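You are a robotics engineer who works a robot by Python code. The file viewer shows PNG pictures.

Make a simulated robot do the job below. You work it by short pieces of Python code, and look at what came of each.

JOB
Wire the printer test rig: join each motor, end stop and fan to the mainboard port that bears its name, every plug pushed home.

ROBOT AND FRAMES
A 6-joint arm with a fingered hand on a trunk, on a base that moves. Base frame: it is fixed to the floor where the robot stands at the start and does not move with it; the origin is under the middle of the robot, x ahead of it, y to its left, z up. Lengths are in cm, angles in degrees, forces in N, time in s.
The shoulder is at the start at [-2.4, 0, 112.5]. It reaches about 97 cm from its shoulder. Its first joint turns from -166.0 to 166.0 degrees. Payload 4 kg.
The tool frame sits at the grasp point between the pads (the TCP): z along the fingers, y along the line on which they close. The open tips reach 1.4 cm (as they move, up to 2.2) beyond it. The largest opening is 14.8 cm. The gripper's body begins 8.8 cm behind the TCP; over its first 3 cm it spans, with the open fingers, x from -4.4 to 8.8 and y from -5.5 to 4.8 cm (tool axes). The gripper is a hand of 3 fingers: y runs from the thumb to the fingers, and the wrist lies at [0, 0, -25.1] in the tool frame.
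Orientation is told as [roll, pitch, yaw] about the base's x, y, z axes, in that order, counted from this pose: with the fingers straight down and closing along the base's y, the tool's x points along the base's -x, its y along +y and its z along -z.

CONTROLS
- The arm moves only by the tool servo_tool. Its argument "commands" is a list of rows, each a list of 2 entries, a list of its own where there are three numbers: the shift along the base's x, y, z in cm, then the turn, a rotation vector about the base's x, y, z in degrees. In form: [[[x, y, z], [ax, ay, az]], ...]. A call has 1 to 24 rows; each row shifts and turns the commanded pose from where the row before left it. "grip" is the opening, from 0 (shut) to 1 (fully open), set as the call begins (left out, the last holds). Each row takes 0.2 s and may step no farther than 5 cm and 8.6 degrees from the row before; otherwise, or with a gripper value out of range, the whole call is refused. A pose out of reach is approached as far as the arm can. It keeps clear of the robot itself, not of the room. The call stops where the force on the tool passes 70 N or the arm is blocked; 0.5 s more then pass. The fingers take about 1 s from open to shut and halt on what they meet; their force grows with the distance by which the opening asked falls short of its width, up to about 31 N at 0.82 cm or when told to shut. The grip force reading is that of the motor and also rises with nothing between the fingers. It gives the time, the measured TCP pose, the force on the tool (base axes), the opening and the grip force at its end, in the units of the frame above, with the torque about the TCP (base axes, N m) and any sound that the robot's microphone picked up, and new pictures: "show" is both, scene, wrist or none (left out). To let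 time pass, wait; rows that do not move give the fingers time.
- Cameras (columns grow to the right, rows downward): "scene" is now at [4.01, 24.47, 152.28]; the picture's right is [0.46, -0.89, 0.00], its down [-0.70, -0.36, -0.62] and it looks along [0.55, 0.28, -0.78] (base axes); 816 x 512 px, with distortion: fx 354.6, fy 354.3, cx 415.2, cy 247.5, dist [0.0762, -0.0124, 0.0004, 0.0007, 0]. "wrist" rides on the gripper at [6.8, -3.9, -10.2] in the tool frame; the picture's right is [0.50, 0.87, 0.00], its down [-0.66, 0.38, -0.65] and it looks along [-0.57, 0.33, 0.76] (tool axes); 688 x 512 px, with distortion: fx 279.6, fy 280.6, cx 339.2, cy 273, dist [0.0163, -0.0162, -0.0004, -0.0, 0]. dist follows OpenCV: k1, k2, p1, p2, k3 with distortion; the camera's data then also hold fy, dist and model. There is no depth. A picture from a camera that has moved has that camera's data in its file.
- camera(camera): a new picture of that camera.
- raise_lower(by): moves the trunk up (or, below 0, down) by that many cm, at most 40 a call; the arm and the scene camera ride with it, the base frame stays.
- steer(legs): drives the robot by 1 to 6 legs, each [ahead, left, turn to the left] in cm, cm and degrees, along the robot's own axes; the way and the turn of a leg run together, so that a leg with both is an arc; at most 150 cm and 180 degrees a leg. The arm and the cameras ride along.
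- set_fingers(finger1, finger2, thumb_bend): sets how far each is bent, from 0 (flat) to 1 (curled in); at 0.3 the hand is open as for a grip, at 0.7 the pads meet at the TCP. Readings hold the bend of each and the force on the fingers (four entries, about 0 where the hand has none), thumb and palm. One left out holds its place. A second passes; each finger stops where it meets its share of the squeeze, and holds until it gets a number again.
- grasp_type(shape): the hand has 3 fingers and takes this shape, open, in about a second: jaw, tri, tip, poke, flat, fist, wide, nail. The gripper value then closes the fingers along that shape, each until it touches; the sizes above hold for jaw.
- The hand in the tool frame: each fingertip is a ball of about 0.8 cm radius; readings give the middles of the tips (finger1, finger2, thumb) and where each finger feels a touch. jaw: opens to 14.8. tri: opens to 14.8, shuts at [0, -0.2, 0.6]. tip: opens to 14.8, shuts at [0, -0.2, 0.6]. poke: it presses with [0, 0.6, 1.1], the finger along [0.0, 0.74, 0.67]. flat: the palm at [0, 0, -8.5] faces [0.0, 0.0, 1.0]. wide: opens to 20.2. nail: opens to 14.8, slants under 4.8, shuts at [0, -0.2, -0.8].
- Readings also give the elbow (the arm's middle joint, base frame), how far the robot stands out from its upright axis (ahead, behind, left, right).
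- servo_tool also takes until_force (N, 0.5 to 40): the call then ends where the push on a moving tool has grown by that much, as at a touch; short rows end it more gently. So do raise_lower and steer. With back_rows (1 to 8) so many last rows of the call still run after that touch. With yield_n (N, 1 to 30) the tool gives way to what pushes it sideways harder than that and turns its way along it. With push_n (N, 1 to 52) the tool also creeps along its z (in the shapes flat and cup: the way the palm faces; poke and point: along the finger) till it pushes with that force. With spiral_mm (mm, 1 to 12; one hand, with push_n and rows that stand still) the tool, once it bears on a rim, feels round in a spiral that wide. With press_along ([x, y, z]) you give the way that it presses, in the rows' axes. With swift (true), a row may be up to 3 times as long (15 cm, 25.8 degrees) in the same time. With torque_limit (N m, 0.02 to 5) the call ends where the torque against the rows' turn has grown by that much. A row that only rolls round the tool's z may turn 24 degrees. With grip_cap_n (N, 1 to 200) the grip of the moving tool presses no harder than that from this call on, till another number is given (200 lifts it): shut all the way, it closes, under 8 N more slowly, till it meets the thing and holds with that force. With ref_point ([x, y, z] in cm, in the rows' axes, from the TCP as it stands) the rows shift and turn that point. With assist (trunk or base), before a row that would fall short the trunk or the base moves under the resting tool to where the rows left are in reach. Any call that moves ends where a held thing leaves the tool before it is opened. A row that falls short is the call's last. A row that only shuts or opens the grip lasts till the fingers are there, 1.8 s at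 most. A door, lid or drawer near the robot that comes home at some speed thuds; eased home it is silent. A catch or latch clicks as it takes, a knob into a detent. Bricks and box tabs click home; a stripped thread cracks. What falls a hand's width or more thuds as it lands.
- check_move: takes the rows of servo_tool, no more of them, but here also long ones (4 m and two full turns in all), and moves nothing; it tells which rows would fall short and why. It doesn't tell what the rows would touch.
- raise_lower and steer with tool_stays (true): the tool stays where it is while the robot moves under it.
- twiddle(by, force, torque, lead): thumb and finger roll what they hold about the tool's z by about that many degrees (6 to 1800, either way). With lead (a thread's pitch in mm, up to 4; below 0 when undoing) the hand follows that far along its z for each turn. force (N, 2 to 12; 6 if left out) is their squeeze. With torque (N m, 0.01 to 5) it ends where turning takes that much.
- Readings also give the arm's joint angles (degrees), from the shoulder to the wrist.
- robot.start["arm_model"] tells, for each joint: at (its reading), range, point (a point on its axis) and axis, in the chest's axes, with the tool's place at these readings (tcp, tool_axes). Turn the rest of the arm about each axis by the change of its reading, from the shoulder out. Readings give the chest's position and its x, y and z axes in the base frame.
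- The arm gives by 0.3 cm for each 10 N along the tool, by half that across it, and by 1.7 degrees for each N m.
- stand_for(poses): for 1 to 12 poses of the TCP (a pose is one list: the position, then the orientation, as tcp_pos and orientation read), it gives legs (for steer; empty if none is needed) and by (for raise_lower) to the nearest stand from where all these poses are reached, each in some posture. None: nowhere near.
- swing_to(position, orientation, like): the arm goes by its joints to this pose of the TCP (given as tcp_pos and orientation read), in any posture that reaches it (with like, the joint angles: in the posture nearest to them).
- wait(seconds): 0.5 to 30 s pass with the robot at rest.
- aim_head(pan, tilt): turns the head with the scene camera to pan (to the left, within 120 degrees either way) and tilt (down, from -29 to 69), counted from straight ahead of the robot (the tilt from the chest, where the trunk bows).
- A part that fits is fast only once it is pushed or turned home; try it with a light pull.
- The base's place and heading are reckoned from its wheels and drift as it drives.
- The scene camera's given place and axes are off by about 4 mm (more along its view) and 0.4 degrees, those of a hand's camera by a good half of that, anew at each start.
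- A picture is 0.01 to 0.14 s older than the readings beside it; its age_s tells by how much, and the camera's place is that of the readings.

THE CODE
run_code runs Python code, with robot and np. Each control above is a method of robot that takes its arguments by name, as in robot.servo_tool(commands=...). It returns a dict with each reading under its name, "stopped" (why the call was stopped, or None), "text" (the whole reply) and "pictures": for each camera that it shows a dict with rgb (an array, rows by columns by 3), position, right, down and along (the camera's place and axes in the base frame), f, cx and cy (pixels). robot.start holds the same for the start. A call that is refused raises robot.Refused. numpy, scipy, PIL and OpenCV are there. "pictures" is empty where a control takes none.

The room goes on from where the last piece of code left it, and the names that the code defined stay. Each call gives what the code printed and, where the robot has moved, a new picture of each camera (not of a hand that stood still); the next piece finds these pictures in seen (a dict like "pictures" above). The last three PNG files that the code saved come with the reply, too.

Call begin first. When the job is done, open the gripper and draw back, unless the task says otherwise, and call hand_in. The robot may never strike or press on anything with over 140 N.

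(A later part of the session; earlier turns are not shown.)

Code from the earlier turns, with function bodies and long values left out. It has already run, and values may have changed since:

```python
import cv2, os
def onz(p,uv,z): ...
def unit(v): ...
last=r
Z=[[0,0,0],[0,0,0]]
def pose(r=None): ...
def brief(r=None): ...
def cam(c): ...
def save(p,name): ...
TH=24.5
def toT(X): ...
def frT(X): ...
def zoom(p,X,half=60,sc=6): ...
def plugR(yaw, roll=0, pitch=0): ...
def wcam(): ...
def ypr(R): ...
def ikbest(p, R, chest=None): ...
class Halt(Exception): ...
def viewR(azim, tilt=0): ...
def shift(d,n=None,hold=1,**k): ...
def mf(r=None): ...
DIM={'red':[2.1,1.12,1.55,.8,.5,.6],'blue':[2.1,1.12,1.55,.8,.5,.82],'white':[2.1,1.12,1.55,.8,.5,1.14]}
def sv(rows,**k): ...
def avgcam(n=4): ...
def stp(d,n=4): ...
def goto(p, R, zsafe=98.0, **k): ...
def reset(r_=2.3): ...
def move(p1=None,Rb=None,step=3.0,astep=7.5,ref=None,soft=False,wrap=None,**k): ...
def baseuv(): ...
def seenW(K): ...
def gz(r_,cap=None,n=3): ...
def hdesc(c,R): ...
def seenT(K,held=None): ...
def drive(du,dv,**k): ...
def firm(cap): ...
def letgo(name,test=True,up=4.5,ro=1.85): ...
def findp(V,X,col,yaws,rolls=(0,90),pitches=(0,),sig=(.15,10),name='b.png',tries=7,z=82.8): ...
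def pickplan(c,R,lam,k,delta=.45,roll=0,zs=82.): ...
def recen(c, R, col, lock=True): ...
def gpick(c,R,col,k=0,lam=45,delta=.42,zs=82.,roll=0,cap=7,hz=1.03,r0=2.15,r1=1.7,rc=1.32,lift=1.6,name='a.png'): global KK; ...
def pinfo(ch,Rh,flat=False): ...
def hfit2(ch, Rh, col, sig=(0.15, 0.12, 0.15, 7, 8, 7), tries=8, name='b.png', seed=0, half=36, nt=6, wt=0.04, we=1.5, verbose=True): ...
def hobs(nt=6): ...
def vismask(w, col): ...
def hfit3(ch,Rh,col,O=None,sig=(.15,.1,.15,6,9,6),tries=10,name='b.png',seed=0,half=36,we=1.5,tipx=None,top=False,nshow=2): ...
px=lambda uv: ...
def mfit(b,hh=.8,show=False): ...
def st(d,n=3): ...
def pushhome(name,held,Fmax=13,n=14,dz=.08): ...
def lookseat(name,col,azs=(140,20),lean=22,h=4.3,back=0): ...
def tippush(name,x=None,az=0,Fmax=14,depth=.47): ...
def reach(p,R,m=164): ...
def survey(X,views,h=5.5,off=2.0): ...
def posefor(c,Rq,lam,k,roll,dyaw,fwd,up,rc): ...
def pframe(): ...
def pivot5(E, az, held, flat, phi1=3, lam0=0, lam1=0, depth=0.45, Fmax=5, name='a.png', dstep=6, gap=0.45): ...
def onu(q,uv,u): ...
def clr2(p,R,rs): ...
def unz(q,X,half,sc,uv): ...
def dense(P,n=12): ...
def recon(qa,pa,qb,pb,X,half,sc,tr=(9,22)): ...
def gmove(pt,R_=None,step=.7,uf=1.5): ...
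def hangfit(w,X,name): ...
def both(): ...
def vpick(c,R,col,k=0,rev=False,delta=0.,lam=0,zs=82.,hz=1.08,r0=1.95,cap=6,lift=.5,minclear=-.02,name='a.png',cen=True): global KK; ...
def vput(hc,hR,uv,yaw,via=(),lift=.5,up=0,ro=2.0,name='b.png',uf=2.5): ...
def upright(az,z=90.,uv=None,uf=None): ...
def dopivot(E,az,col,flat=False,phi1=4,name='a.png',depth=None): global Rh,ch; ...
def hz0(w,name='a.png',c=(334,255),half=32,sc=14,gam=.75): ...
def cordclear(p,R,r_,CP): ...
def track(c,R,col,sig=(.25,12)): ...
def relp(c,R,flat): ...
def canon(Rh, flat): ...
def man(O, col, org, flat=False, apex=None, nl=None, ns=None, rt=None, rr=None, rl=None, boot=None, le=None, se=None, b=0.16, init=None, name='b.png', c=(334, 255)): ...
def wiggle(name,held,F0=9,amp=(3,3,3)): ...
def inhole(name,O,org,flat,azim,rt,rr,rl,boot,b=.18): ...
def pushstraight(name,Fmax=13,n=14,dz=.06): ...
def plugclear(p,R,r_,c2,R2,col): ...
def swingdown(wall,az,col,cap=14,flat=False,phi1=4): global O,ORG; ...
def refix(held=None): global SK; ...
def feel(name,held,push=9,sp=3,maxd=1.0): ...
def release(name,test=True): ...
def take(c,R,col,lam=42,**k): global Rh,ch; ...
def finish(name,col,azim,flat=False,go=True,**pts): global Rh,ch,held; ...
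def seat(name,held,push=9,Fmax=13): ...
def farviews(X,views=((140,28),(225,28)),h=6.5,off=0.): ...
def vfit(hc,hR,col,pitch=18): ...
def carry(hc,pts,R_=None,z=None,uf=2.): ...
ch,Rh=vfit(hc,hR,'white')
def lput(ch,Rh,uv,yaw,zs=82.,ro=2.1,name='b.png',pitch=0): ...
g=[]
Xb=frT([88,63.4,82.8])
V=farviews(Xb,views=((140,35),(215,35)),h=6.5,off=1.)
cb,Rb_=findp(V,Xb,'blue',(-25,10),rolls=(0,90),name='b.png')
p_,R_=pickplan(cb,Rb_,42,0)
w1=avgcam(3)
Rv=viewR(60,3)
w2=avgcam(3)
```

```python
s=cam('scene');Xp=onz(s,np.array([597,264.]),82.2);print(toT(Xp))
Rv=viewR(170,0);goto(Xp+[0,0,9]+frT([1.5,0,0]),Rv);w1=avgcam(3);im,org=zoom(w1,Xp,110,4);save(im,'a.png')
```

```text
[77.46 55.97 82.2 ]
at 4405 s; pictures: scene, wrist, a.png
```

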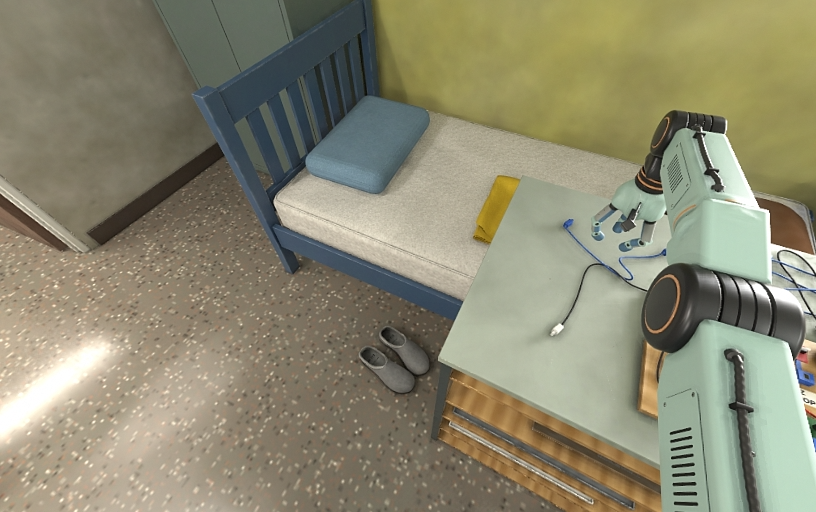

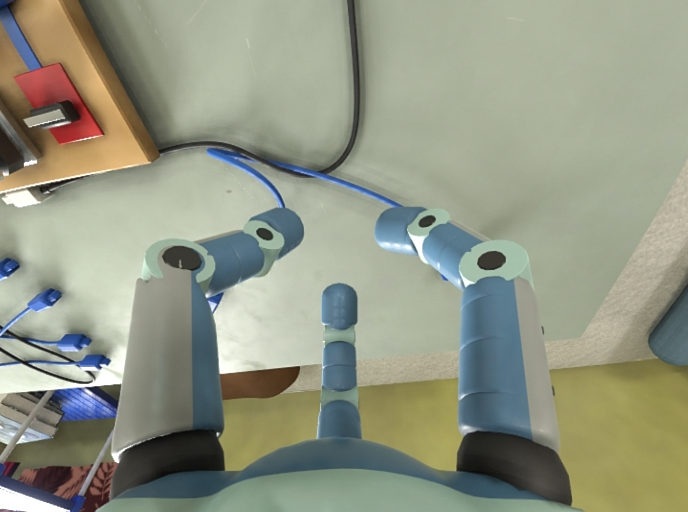

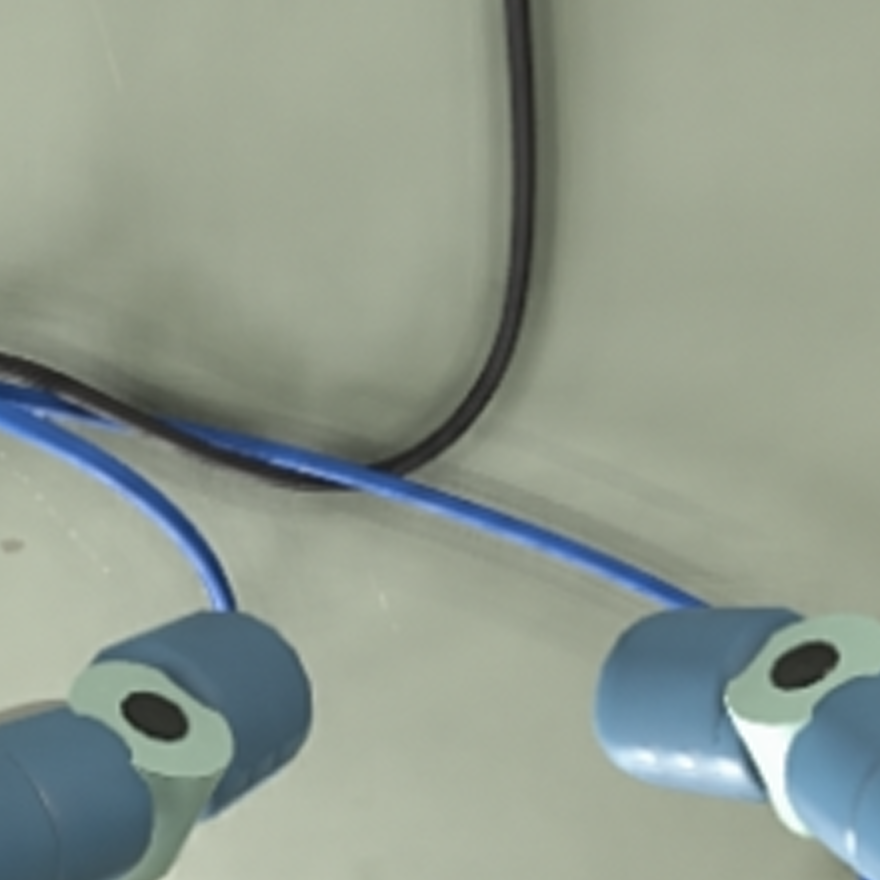

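```python
def cdrag(X,pts,az=170,lean=0,F0=2.5,step=.5,look=None):
    sv([Z]*7,grip=0.,grip_cap_n=6);K=np.array(last['fingertips']).mean(0);Rv=viewR(az,lean);X=np.array(X,float);X[2]=82.
    goto(X+[0,0,4]-Rv@K,Rv);shift(X+[0,0,1.7]-seenW(K),hold=2);shift(X+[0,0,1.45]-seenW(K),hold=2)
    for i in range(12):
        F=stp([0,0,-.07],2)
        if F[2]>F0: break
    print('pressed',toT(seenW(K)).round(2),F.round(1));g=[wcam()];out=[]
    for q in pts:
        for j in range(60):
            d=np.array(q)-toT(pose()[0]+pose()[1]@K)[:2];L=np.linalg.norm(d)
            if L<.3: break
            d=d/L*min(L,step*4);dz=np.clip((mf()[2]-F0)/35,-.08,.12);r=sv([[frT([d[0]/4,d[1]/4,dz/4]).tolist(),[0,0,0]]]*4+[Z]*2);out.append(mf().round(1).tolist())
            if r['stopped'] or np.linalg.norm(mf())>10: raise Halt('drag %s %s'%(r['stopped'],mf()))
        g.append(wcam())
    print(out);shift([0,0,1.],n=3);shift([0,0,4],n=3);return g
Xp=onz(w1,unz(w1,Xp,110,4,(510,325)),82.2);print(toT(Xp))
g=cdrag(Xp,[(74,62),(72,67)]);save(np.hstack([q['rgb'] for q in g[::2]]),'a.png')
```

```text
[75.81 57.32 82.2 ]
pressed [75.91 57.49 83.25] [-0.3 -1.7  4.3]
[[0.3, -2.0, 3.1], [1.2, -2.3, 4.8], [-0.0, -0.8, 0.9], [0.5, -1.1, 2.4], [0.8, -1.4, 3.3], [0.1, -0.5, 0.7]]
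at 4424 s; pictures: scene, wrist, a.png
```

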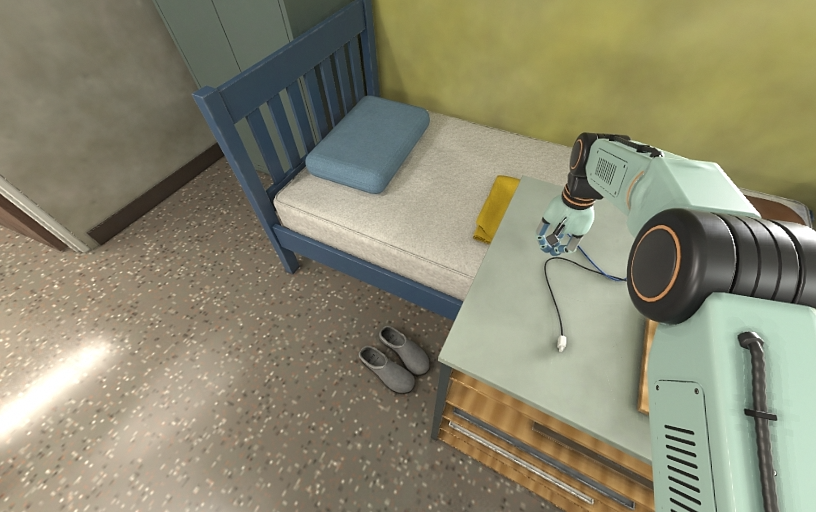

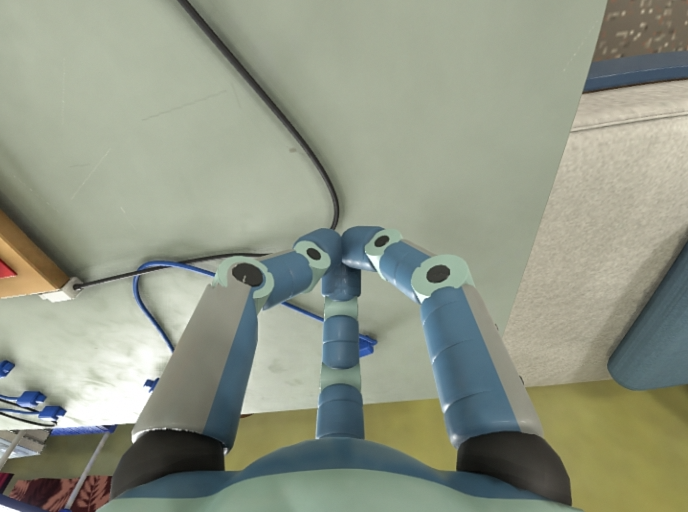

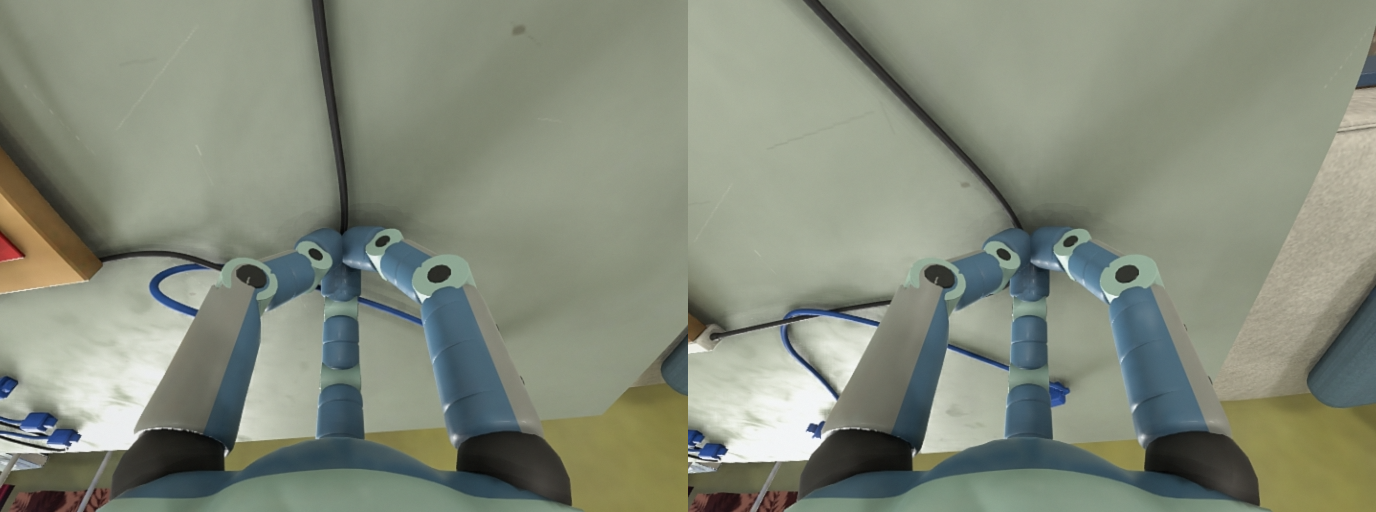

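```python
reset(3.2);Rv=viewR(170,3);goto(frT([79,52,92]),Rv);w1=avgcam(3);save(cv2.resize(w1['rgb'][:340,60:640],None,fx=2.4,fy=2.4,interpolation=cv2.INTER_CUBIC),'a.png')
```

```text
at 4429 s; pictures: scene, wrist, a.png
```

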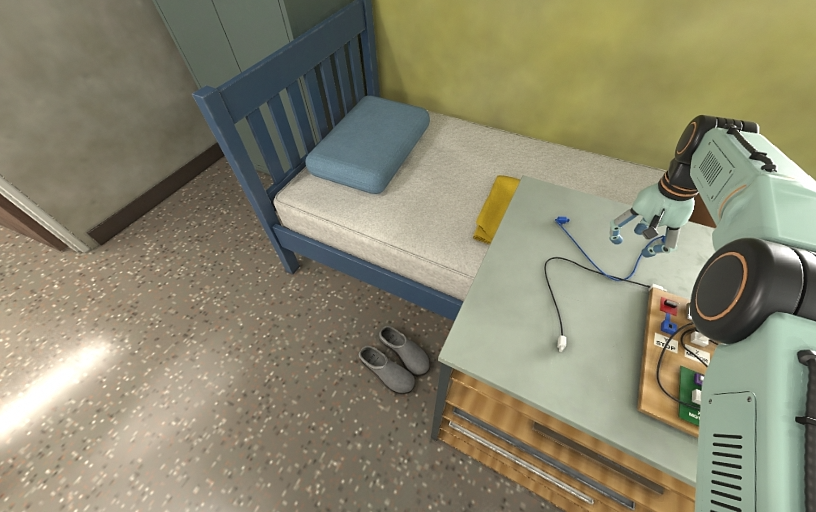

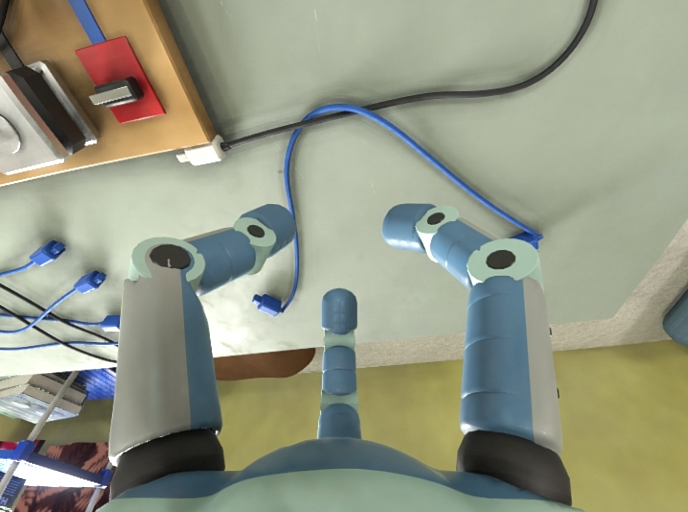

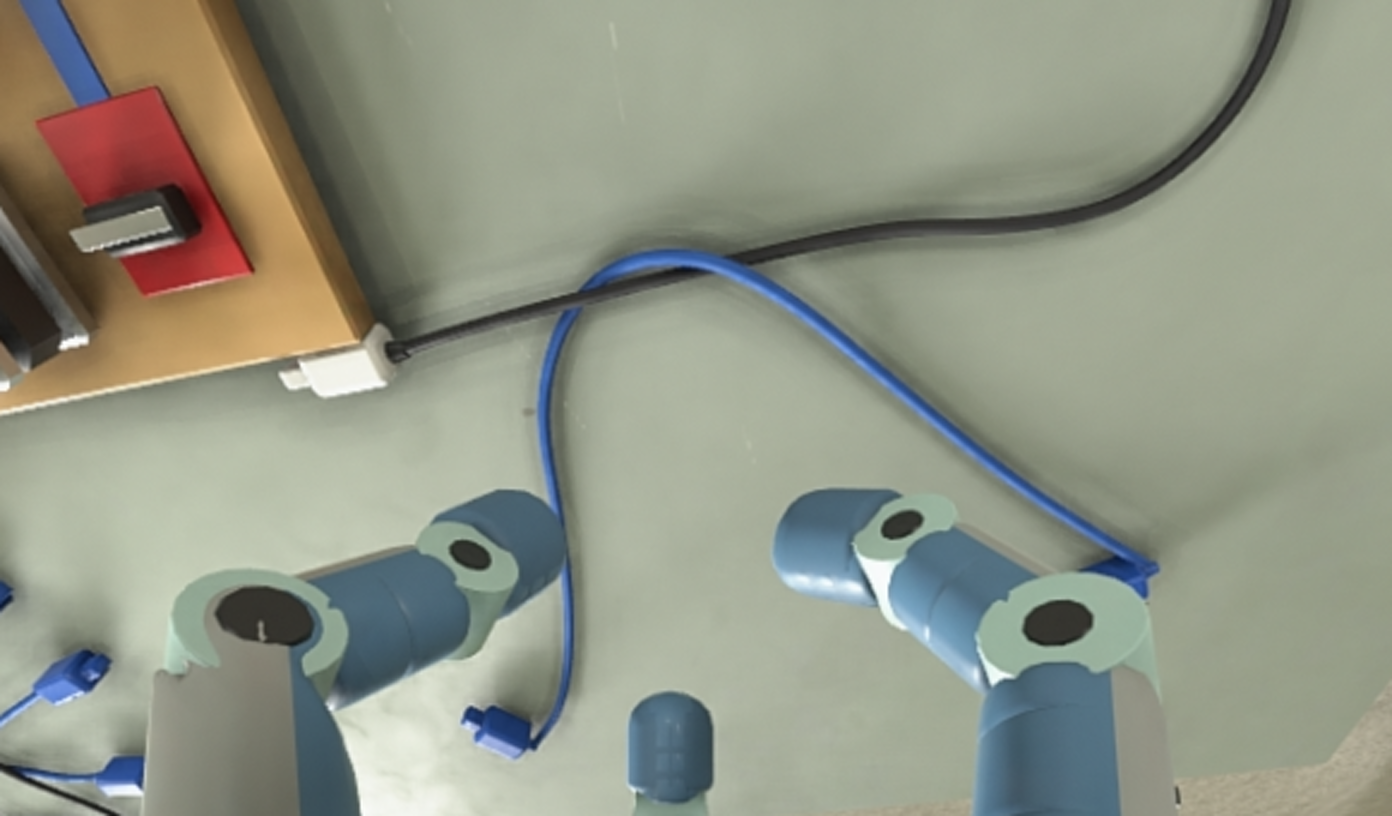

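```python
P1=onz(w1,np.array([60+900/2.4,395/2.4]),82.2);P1b=onz(w1,np.array([60+820/2.4,325/2.4]),82.2);P2=onz(w1,np.array([60+553/2.4,470/2.4]),82.2)
print(toT(P1),toT(P1b),toT(P2),toT(onz(w1,np.array([60+500/2.4,735/2.4]),82.8)))
d=unit(toT(P1b-P1))[:2];g=cdrag(P1,[toT(P1)[:2]+np.array([-5.2,-1.5])],az=175,lean=10)
g+=cdrag(P2,[toT(P2)[:2]+np.array([-4.2,2.])],az=175,lean=12)
reset(3.2);Rv=viewR(170,8);goto(frT([80,54,93]),Rv);w1=avgcam(3);save(cv2.resize(w1['rgb'][:340,60:640],None,fx=2.4,fy=2.4,interpolation=cv2.INTER_CUBIC),'a.png')
```

```text
[79.47 58.98 82.2 ] [77.08 56.67 82.2 ] [80.06 48.1  82.2 ] [91.87 42.17 82.8 ]
pressed [79.54 59.21 83.21] [-1.8  0.   3.7]
[[2.1, 0.1, 4.2], [0.1, 0.5, 0.8], [1.3, 0.7, 2.9]]
pressed [80.02 48.22 83.09] [-0.8  0.4  4.2]
[[0.8, -0.2, 2.3], [1.2, -0.8, 3.9], [0.3, -0.6, 1.1]]
at 4468 s; pictures: scene, wrist, a.png
```

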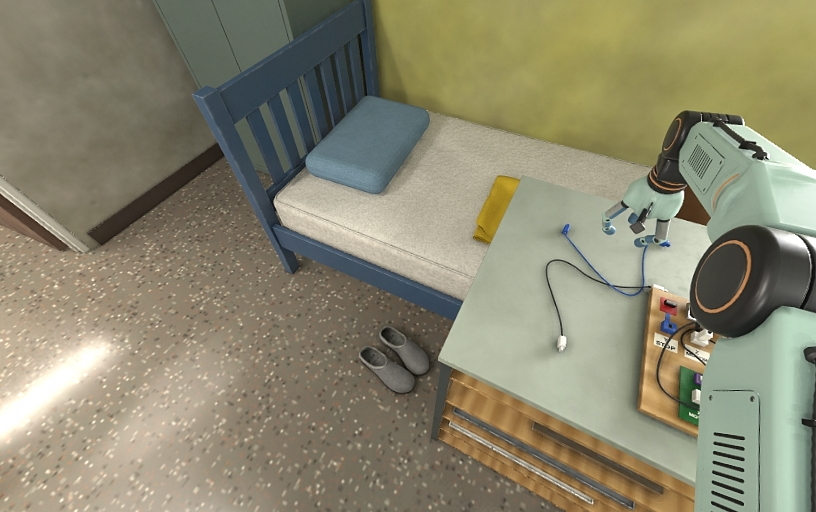

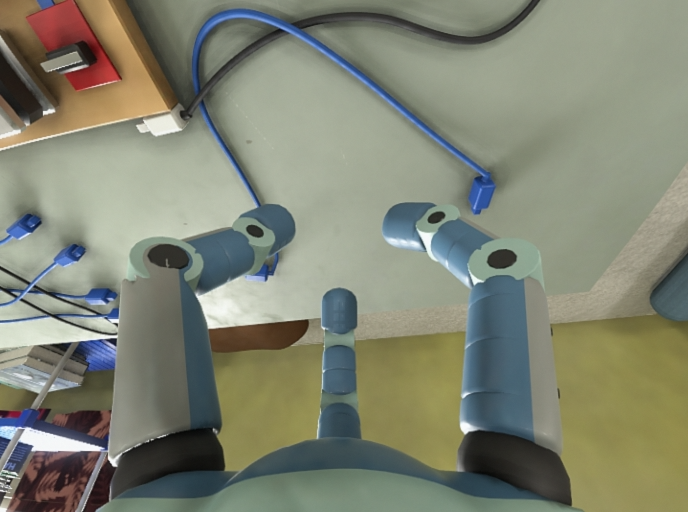

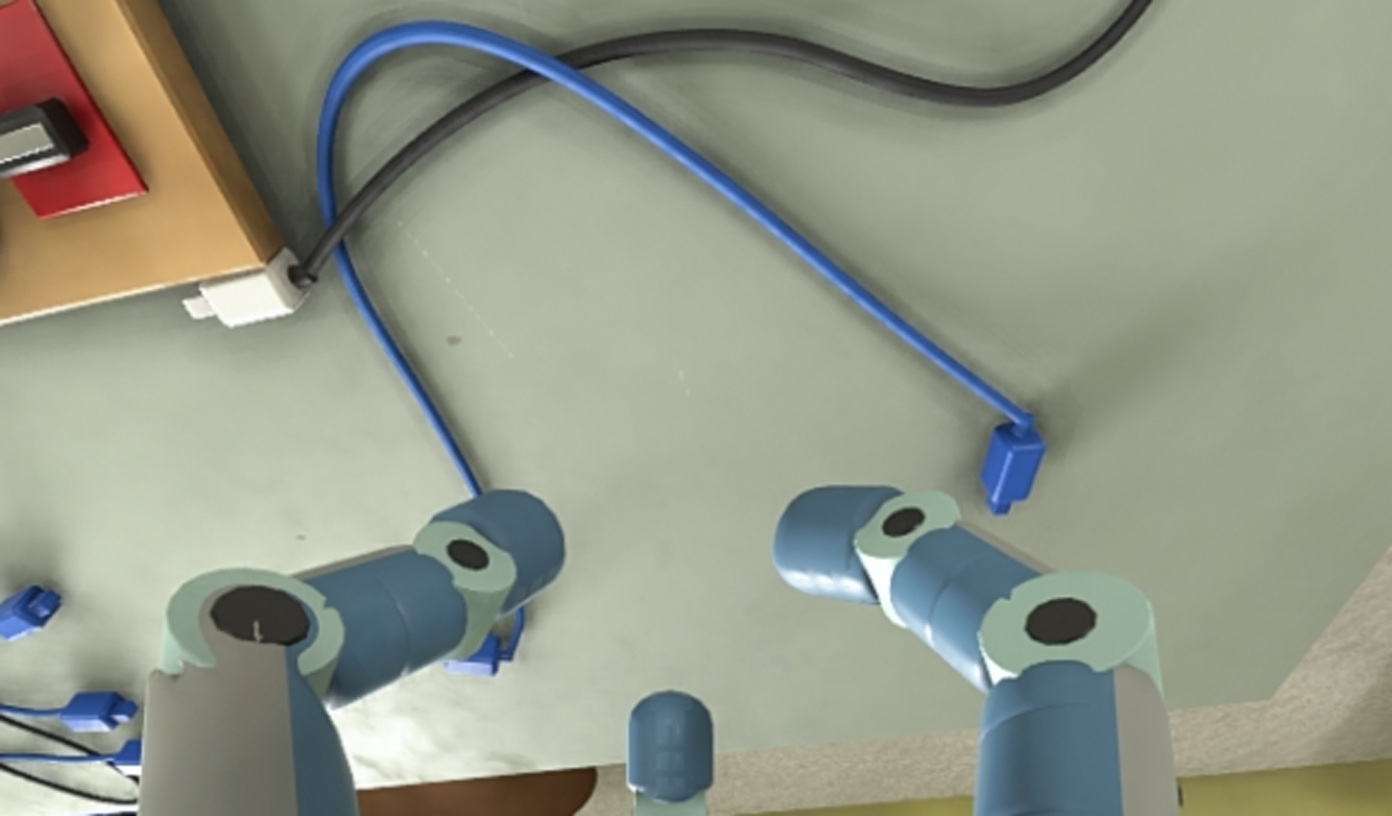

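```python
import inspect, types
fs=[k for k,v in globals().items() if isinstance(v,types.FunctionType)]
w=avgcam(3);save(cv2.resize(w['rgb'],None,fx=2,fy=2,interpolation=cv2.INTER_CUBIC),'a.png');print(toT(pose()[0]).round(1),baseuv(),last['joints'] if 'joints' in last else list(last.keys()))
s=robot.camera(camera='scene')['pictures']['scene'];save(cv2.resize(s['rgb'],None,fx=2,fy=2,interpolation=cv2.INTER_CUBIC),'b.png')
print(fs[:70])
```

```text
[80.  53.9 93.1] [ 9.68 47.96] ['stopped', 'text', 'clock', 'tcp_pos', 'orientation', 'contact_force', 'wrist_torque', 'gripper_width', 'finger_force', 'shape', 'bend', 'finger forces', 'fingertips', 'joint angles', 'elbow', "joints allow a turn about the tool's z of", 'trunk travel left (down, up)', 'robot x, y, heading', 'stands out', 'chest position', 'chest axes', 'head pan, tilt', 'pictures']
['crop', 'Kmat', 'Rcam', 'ray', 'onz', 'proj', 'tri', 'A', 'B', 'o2R', 'R2o', 'rv', 'Rz', 'unit', 'upd', 'pose', 'sv', 'mkrows', 'brief', 'goto', 'chk', 'cam', 'save', 'toT', 'frT', 'look', 'zoom', 'least_squares', 'zp', 'plugR', 'fk_chest', 'fk', 'TR', 'rect', 'hole', 'camfix', 'board', 'f2', 'frompose', 'wcam', 'toolcam', 'pin', 'ortho', 'sdpoly', 'pscale', 'plug_sd', 'fgmap', 'fitplug', 'overlay', 'ypr', 'ik', 'shifted', 'ikbest', 'handR', 'graspR', 'handpts', 'lowest', 'Pw', 'path', 'feasible', 'torows', 'runrows', 'move', 'wlook', 'viewR', 'fing', 'handzoom', 'Rfrom', 'aim', 'handplug']
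at 4468 s; pictures: a.png, b.png
```

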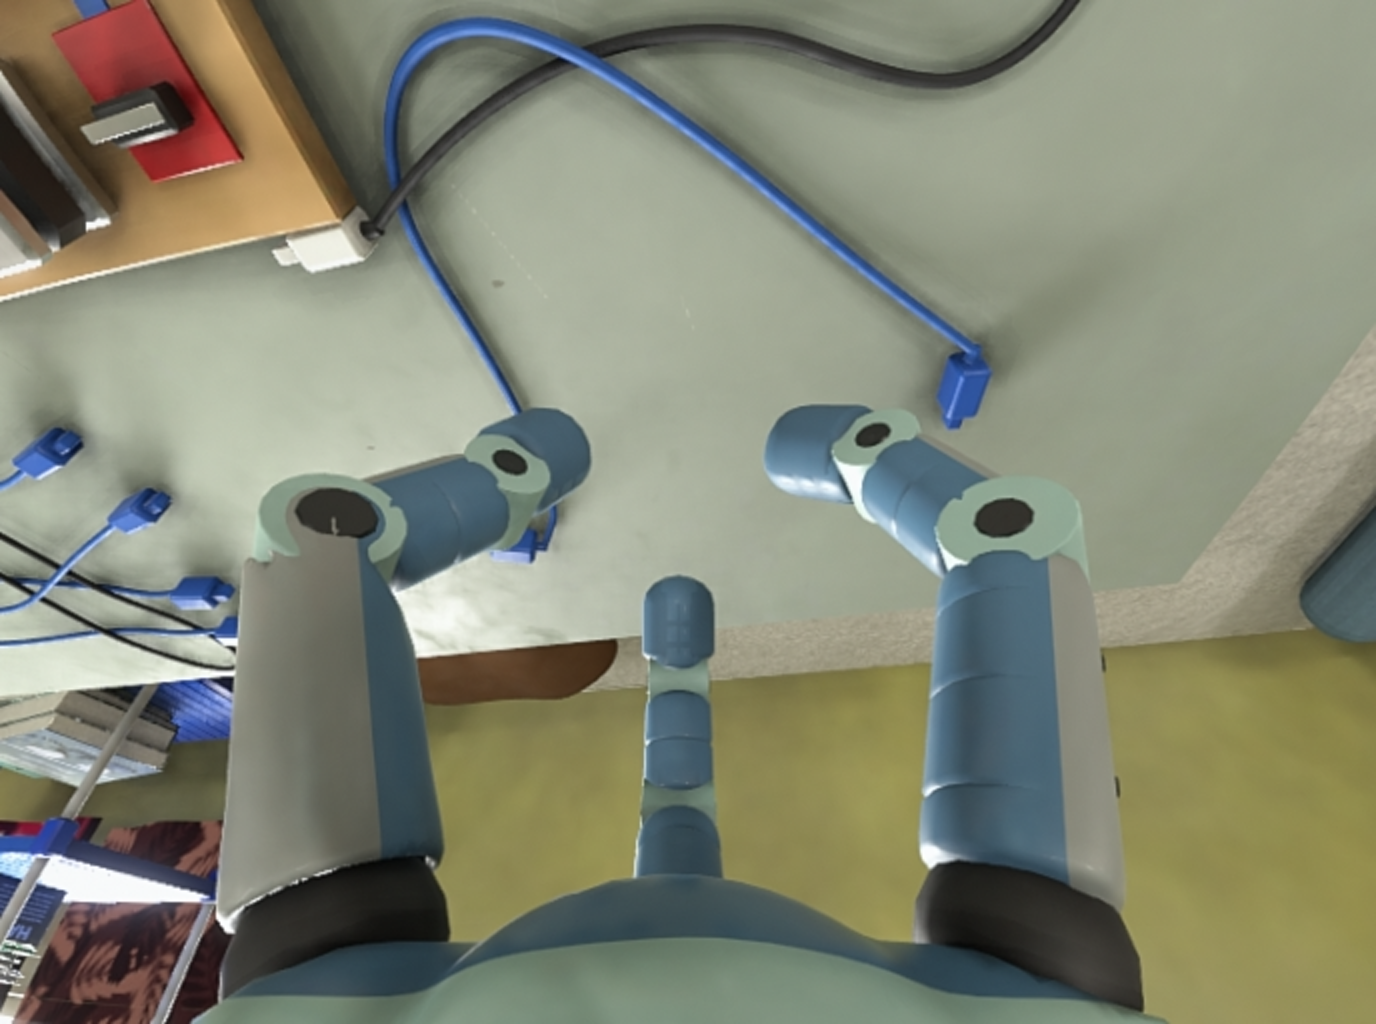

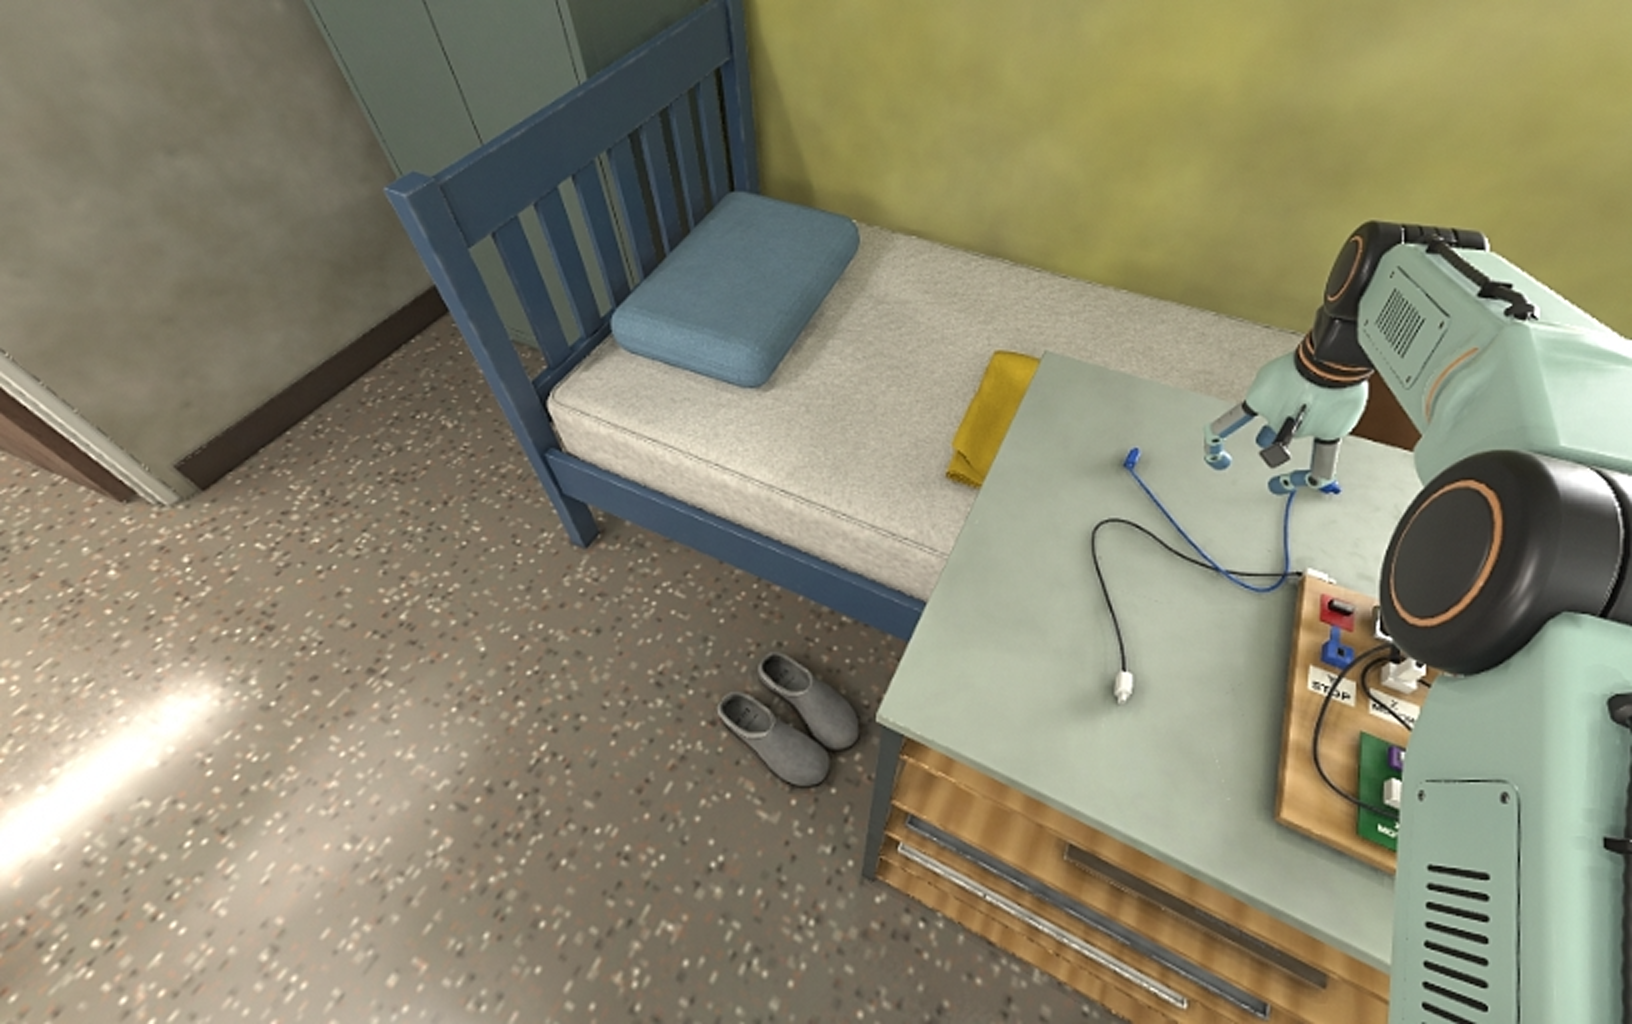

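```python
print(DIM)
X=onz(w,[482,194],82.8);print(toT(X))
V=farviews(X,views=((140,30),(215,30)),h=6.5,off=1.)
c,R=findp(V,X,'blue',(0,20,-20),rolls=(0,90));print(toT(c).round(2),ypr(R).round())
p_,R_=pickplan(c,R,42,0);print(ikbest(p_,R_))
```

```text
{'red': [2.1, 1.17, 1.6, 0.8, 0.5, 0.6], 'blue': [2.1, 1.17, 1.6, 0.8, 0.5, 0.82], 'white': [2.1, 1.17, 1.6, 0.8, 0.5, 1.14]}
[84.64 64.66 82.8 ]
skip view 140
efit [(-78, [84.42, 64.49, 82.93], [-4.0, -0.0, -0.0]), (-77, [84.38, 64.47, 82.97], [-4.0, -0.0, -0.0]), (-64, [84.53, 64.57, 82.78], [-5.0, 1.0, -9.0])]
[84.42 64.49 82.93] [-4. -0. -0.]
(array([-17.,  58.,   0.,  70., -75.,  15., 148.]), True)
at 4469 s; pictures: scene, wrist, b.png
```

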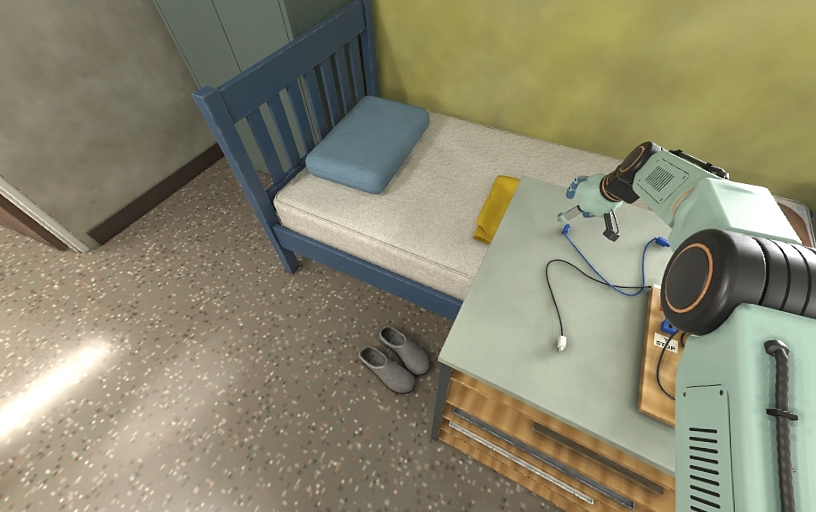

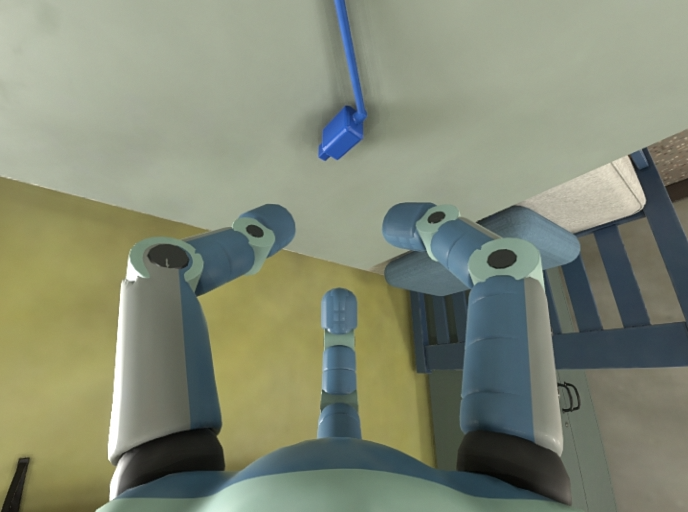

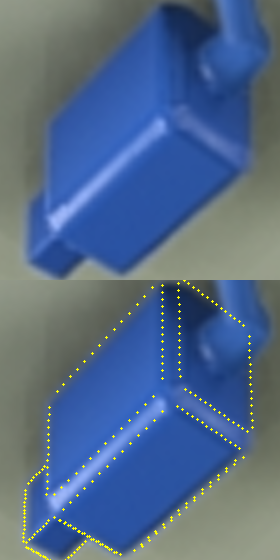

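```python
V+=farviews(X,views=((165,28),),h=6.5,off=1.)
c,R=findp(V,X,'blue',(-4,),rolls=(0,));print(toT(c).round(2),ypr(R).round())
p_,R_=pickplan(c,R,42,0);print(ikbest(p_,R_))
for du,dv in ((0,0),(-3,0),(0,-6),(-3,-6),(0,6)):
    ck={'chest axes':last['chest axes'],'chest position':np.array(last['chest position'])+frT([du,dv,0])};print(du,dv,ikbest(p_,R_,ck),ikbest(p_+[0,0,4],R_,ck)[0])
```

```text
efit [(-114, [84.7, 64.68, 82.64], [-5.0, -2.0, 1.0]), (-114, [84.69, 64.67, 82.64], [-5.0, -2.0, 1.0]), (-110, [84.67, 64.65, 82.7], [-5.0, -2.0, 2.0])]
[84.7  64.68 82.64] [-5. -2.  1.]
(array([-17.,  59.,   0.,  68., -72.,  17., 146.]), True)
0 0 (array([-17.,  59.,   0.,  68., -72.,  17., 146.]), True) [-17.  55.   0.  70. -64.  18. 138.]
-3 0 (array([-16.,  63.,   0.,  58., -55.,  19., 128.]), True) [-16.  59.   0.  60. -50.  20. 122.]
0 -6 (array([-22.,  62.,   0.,  61., -64.,  22., 141.]), True) [-22.  58.   0.  63. -59.  23. 135.]
-3 -6 (array([-21.,  67.,   0.,  49., -50.,  25., 125.]), True) [-21.  63.   0.  52. -47.  26. 122.]
0 6 (array([-12.,  57.,   0.,  73., -82.,  12., 153.]), True) [-12.  52.   0.  75. -69.  13. 140.]
at 4471 s; pictures: scene, wrist, b.png
```

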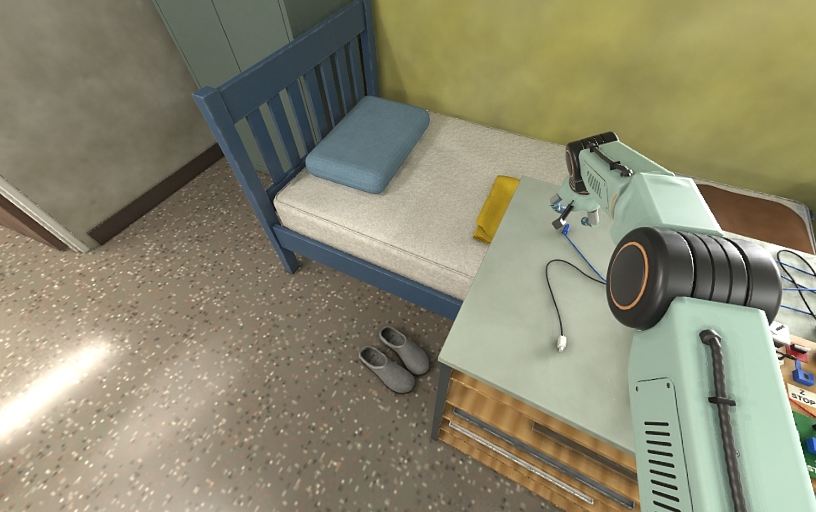

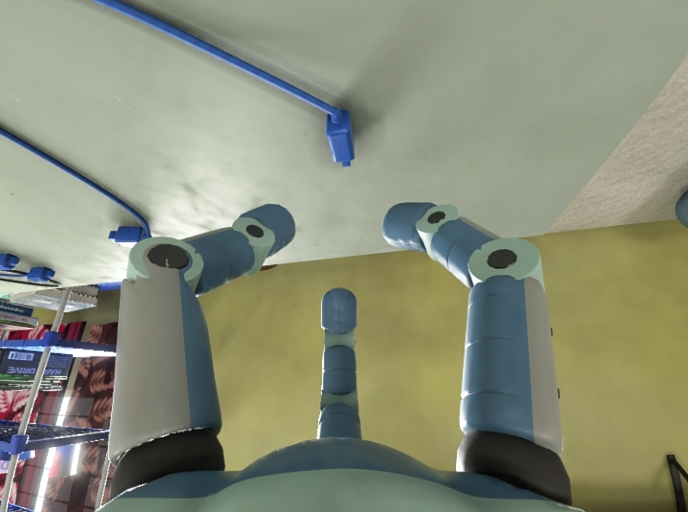

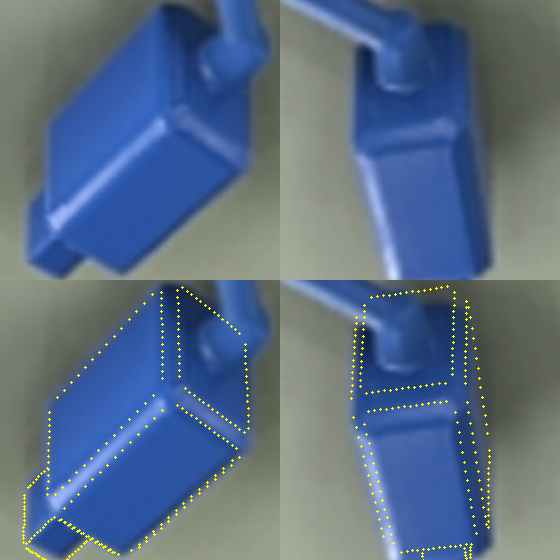

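```python
sv([Z]*3);V[1]=avgcam(3)
c,R=findp(V,X,'blue',(-4,),rolls=(0,));print(toT(c).round(2),ypr(R).round())
c2,R2=findp(V[1:],X,'blue',(-4,),rolls=(0,),name='c.png');print(toT(c2).round(2),ypr(R2).round())
```

```text
efit [(-115, [84.68, 64.66, 82.66], [-5.0, -2.0, 1.0]), (-115, [84.68, 64.66, 82.66], [-5.0, -2.0, 1.0]), (-103, [84.7, 64.69, 82.63], [-6.0, -2.0, -5.0])]
[84.68 64.66 82.66] [-5. -2.  1.]
efit [(-54, [84.69, 64.71, 82.81], [-7.0, -2.0, -6.0]), (-53, [84.62, 64.72, 82.88], [-7.0, -1.0, -6.0]), (-51, [84.58, 64.72, 82.94], [-4.0, -0.0, -3.0])]
[84.69 64.71 82.81] [-7. -2. -6.]
at 4472 s; pictures: scene, wrist, b.png, c.png
```

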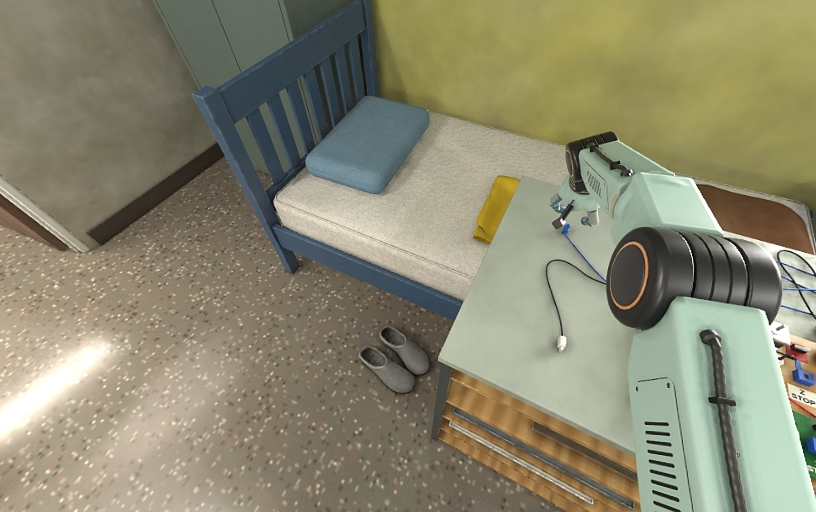

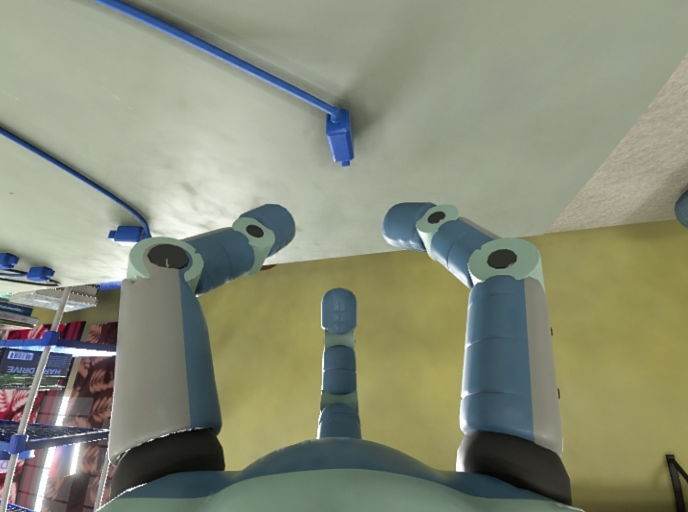

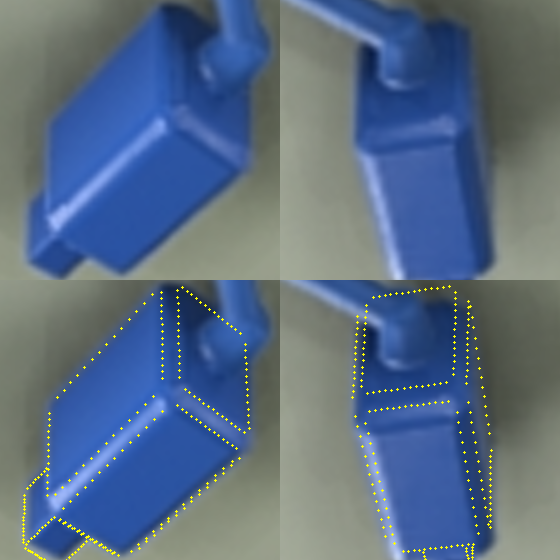

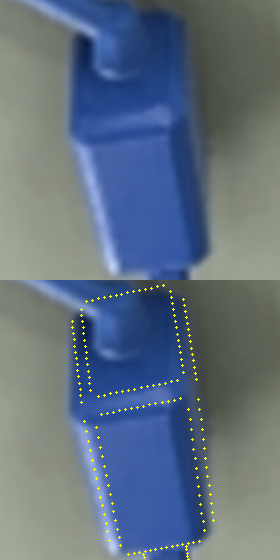

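```python
c=frT([84.62,64.65,82.8]);R=plugR(TH-5)
take(c,R,'blue')
```

```text
clear [(0.27, 'table', 'f20'), (15.87, 'board', 'f27'), (17.9, 'dYSstop', 'f27')]
recen [ 0.16 -0.03] 0.2 -45.3
height 1.06 tips [[1.7, -0.02, 0.65], [-0.86, 1.41, 0.59], [-0.76, -1.37, 0.55]] touch [] ff [0.0, 0.0, 0.0] gf 0.1 F [ 0.1  0.2 -0.1]
tips [[1.16, 0.06, 0.64], [-0.55, 1.11, 0.52], [-0.75, -1.15, 0.67]] touch [[0.88, 0.27, 1.34], [-0.58, 0.58, 0.67], [-0.64, -0.52, 0.65]] ff [5.4, 7.0, 7.4] gf 7.3 F [-0.   0.1  0. ]
tips [[1.16, 0.06, 0.64], [-0.55, 1.11, 0.52], [-0.75, -1.15, 0.67]] touch [[0.9, 0.37, 1.41], [-0.53, 0.71, 0.65], [-0.66, -0.59, 0.59]] ff [5.7, 7.2, 8.0] gf 6.9 F [ 0.6 -0.1  0.2]
-13.5 {'c': [-0.37, -0.03, 1.22], 'phi': 50.3, 'yaw': -3.3, 'roll': -4.9}
-13.3 {'c': [-0.36, -0.03, 1.21], 'phi': 50.7, 'yaw': -3.8, 'roll': -5.8}
-12.3 {'c': [-0.27, -0.0, 1.23], 'phi': 42.3, 'yaw': -1.9, 'roll': -5.9}
pinch in plug [[-0.65, -1.14, 0.33], [-0.59, 1.14, 0.28]]
[ 0.62  0.3  50.38]
at 4492 s; pictures: scene, wrist, a.png, b.png
```

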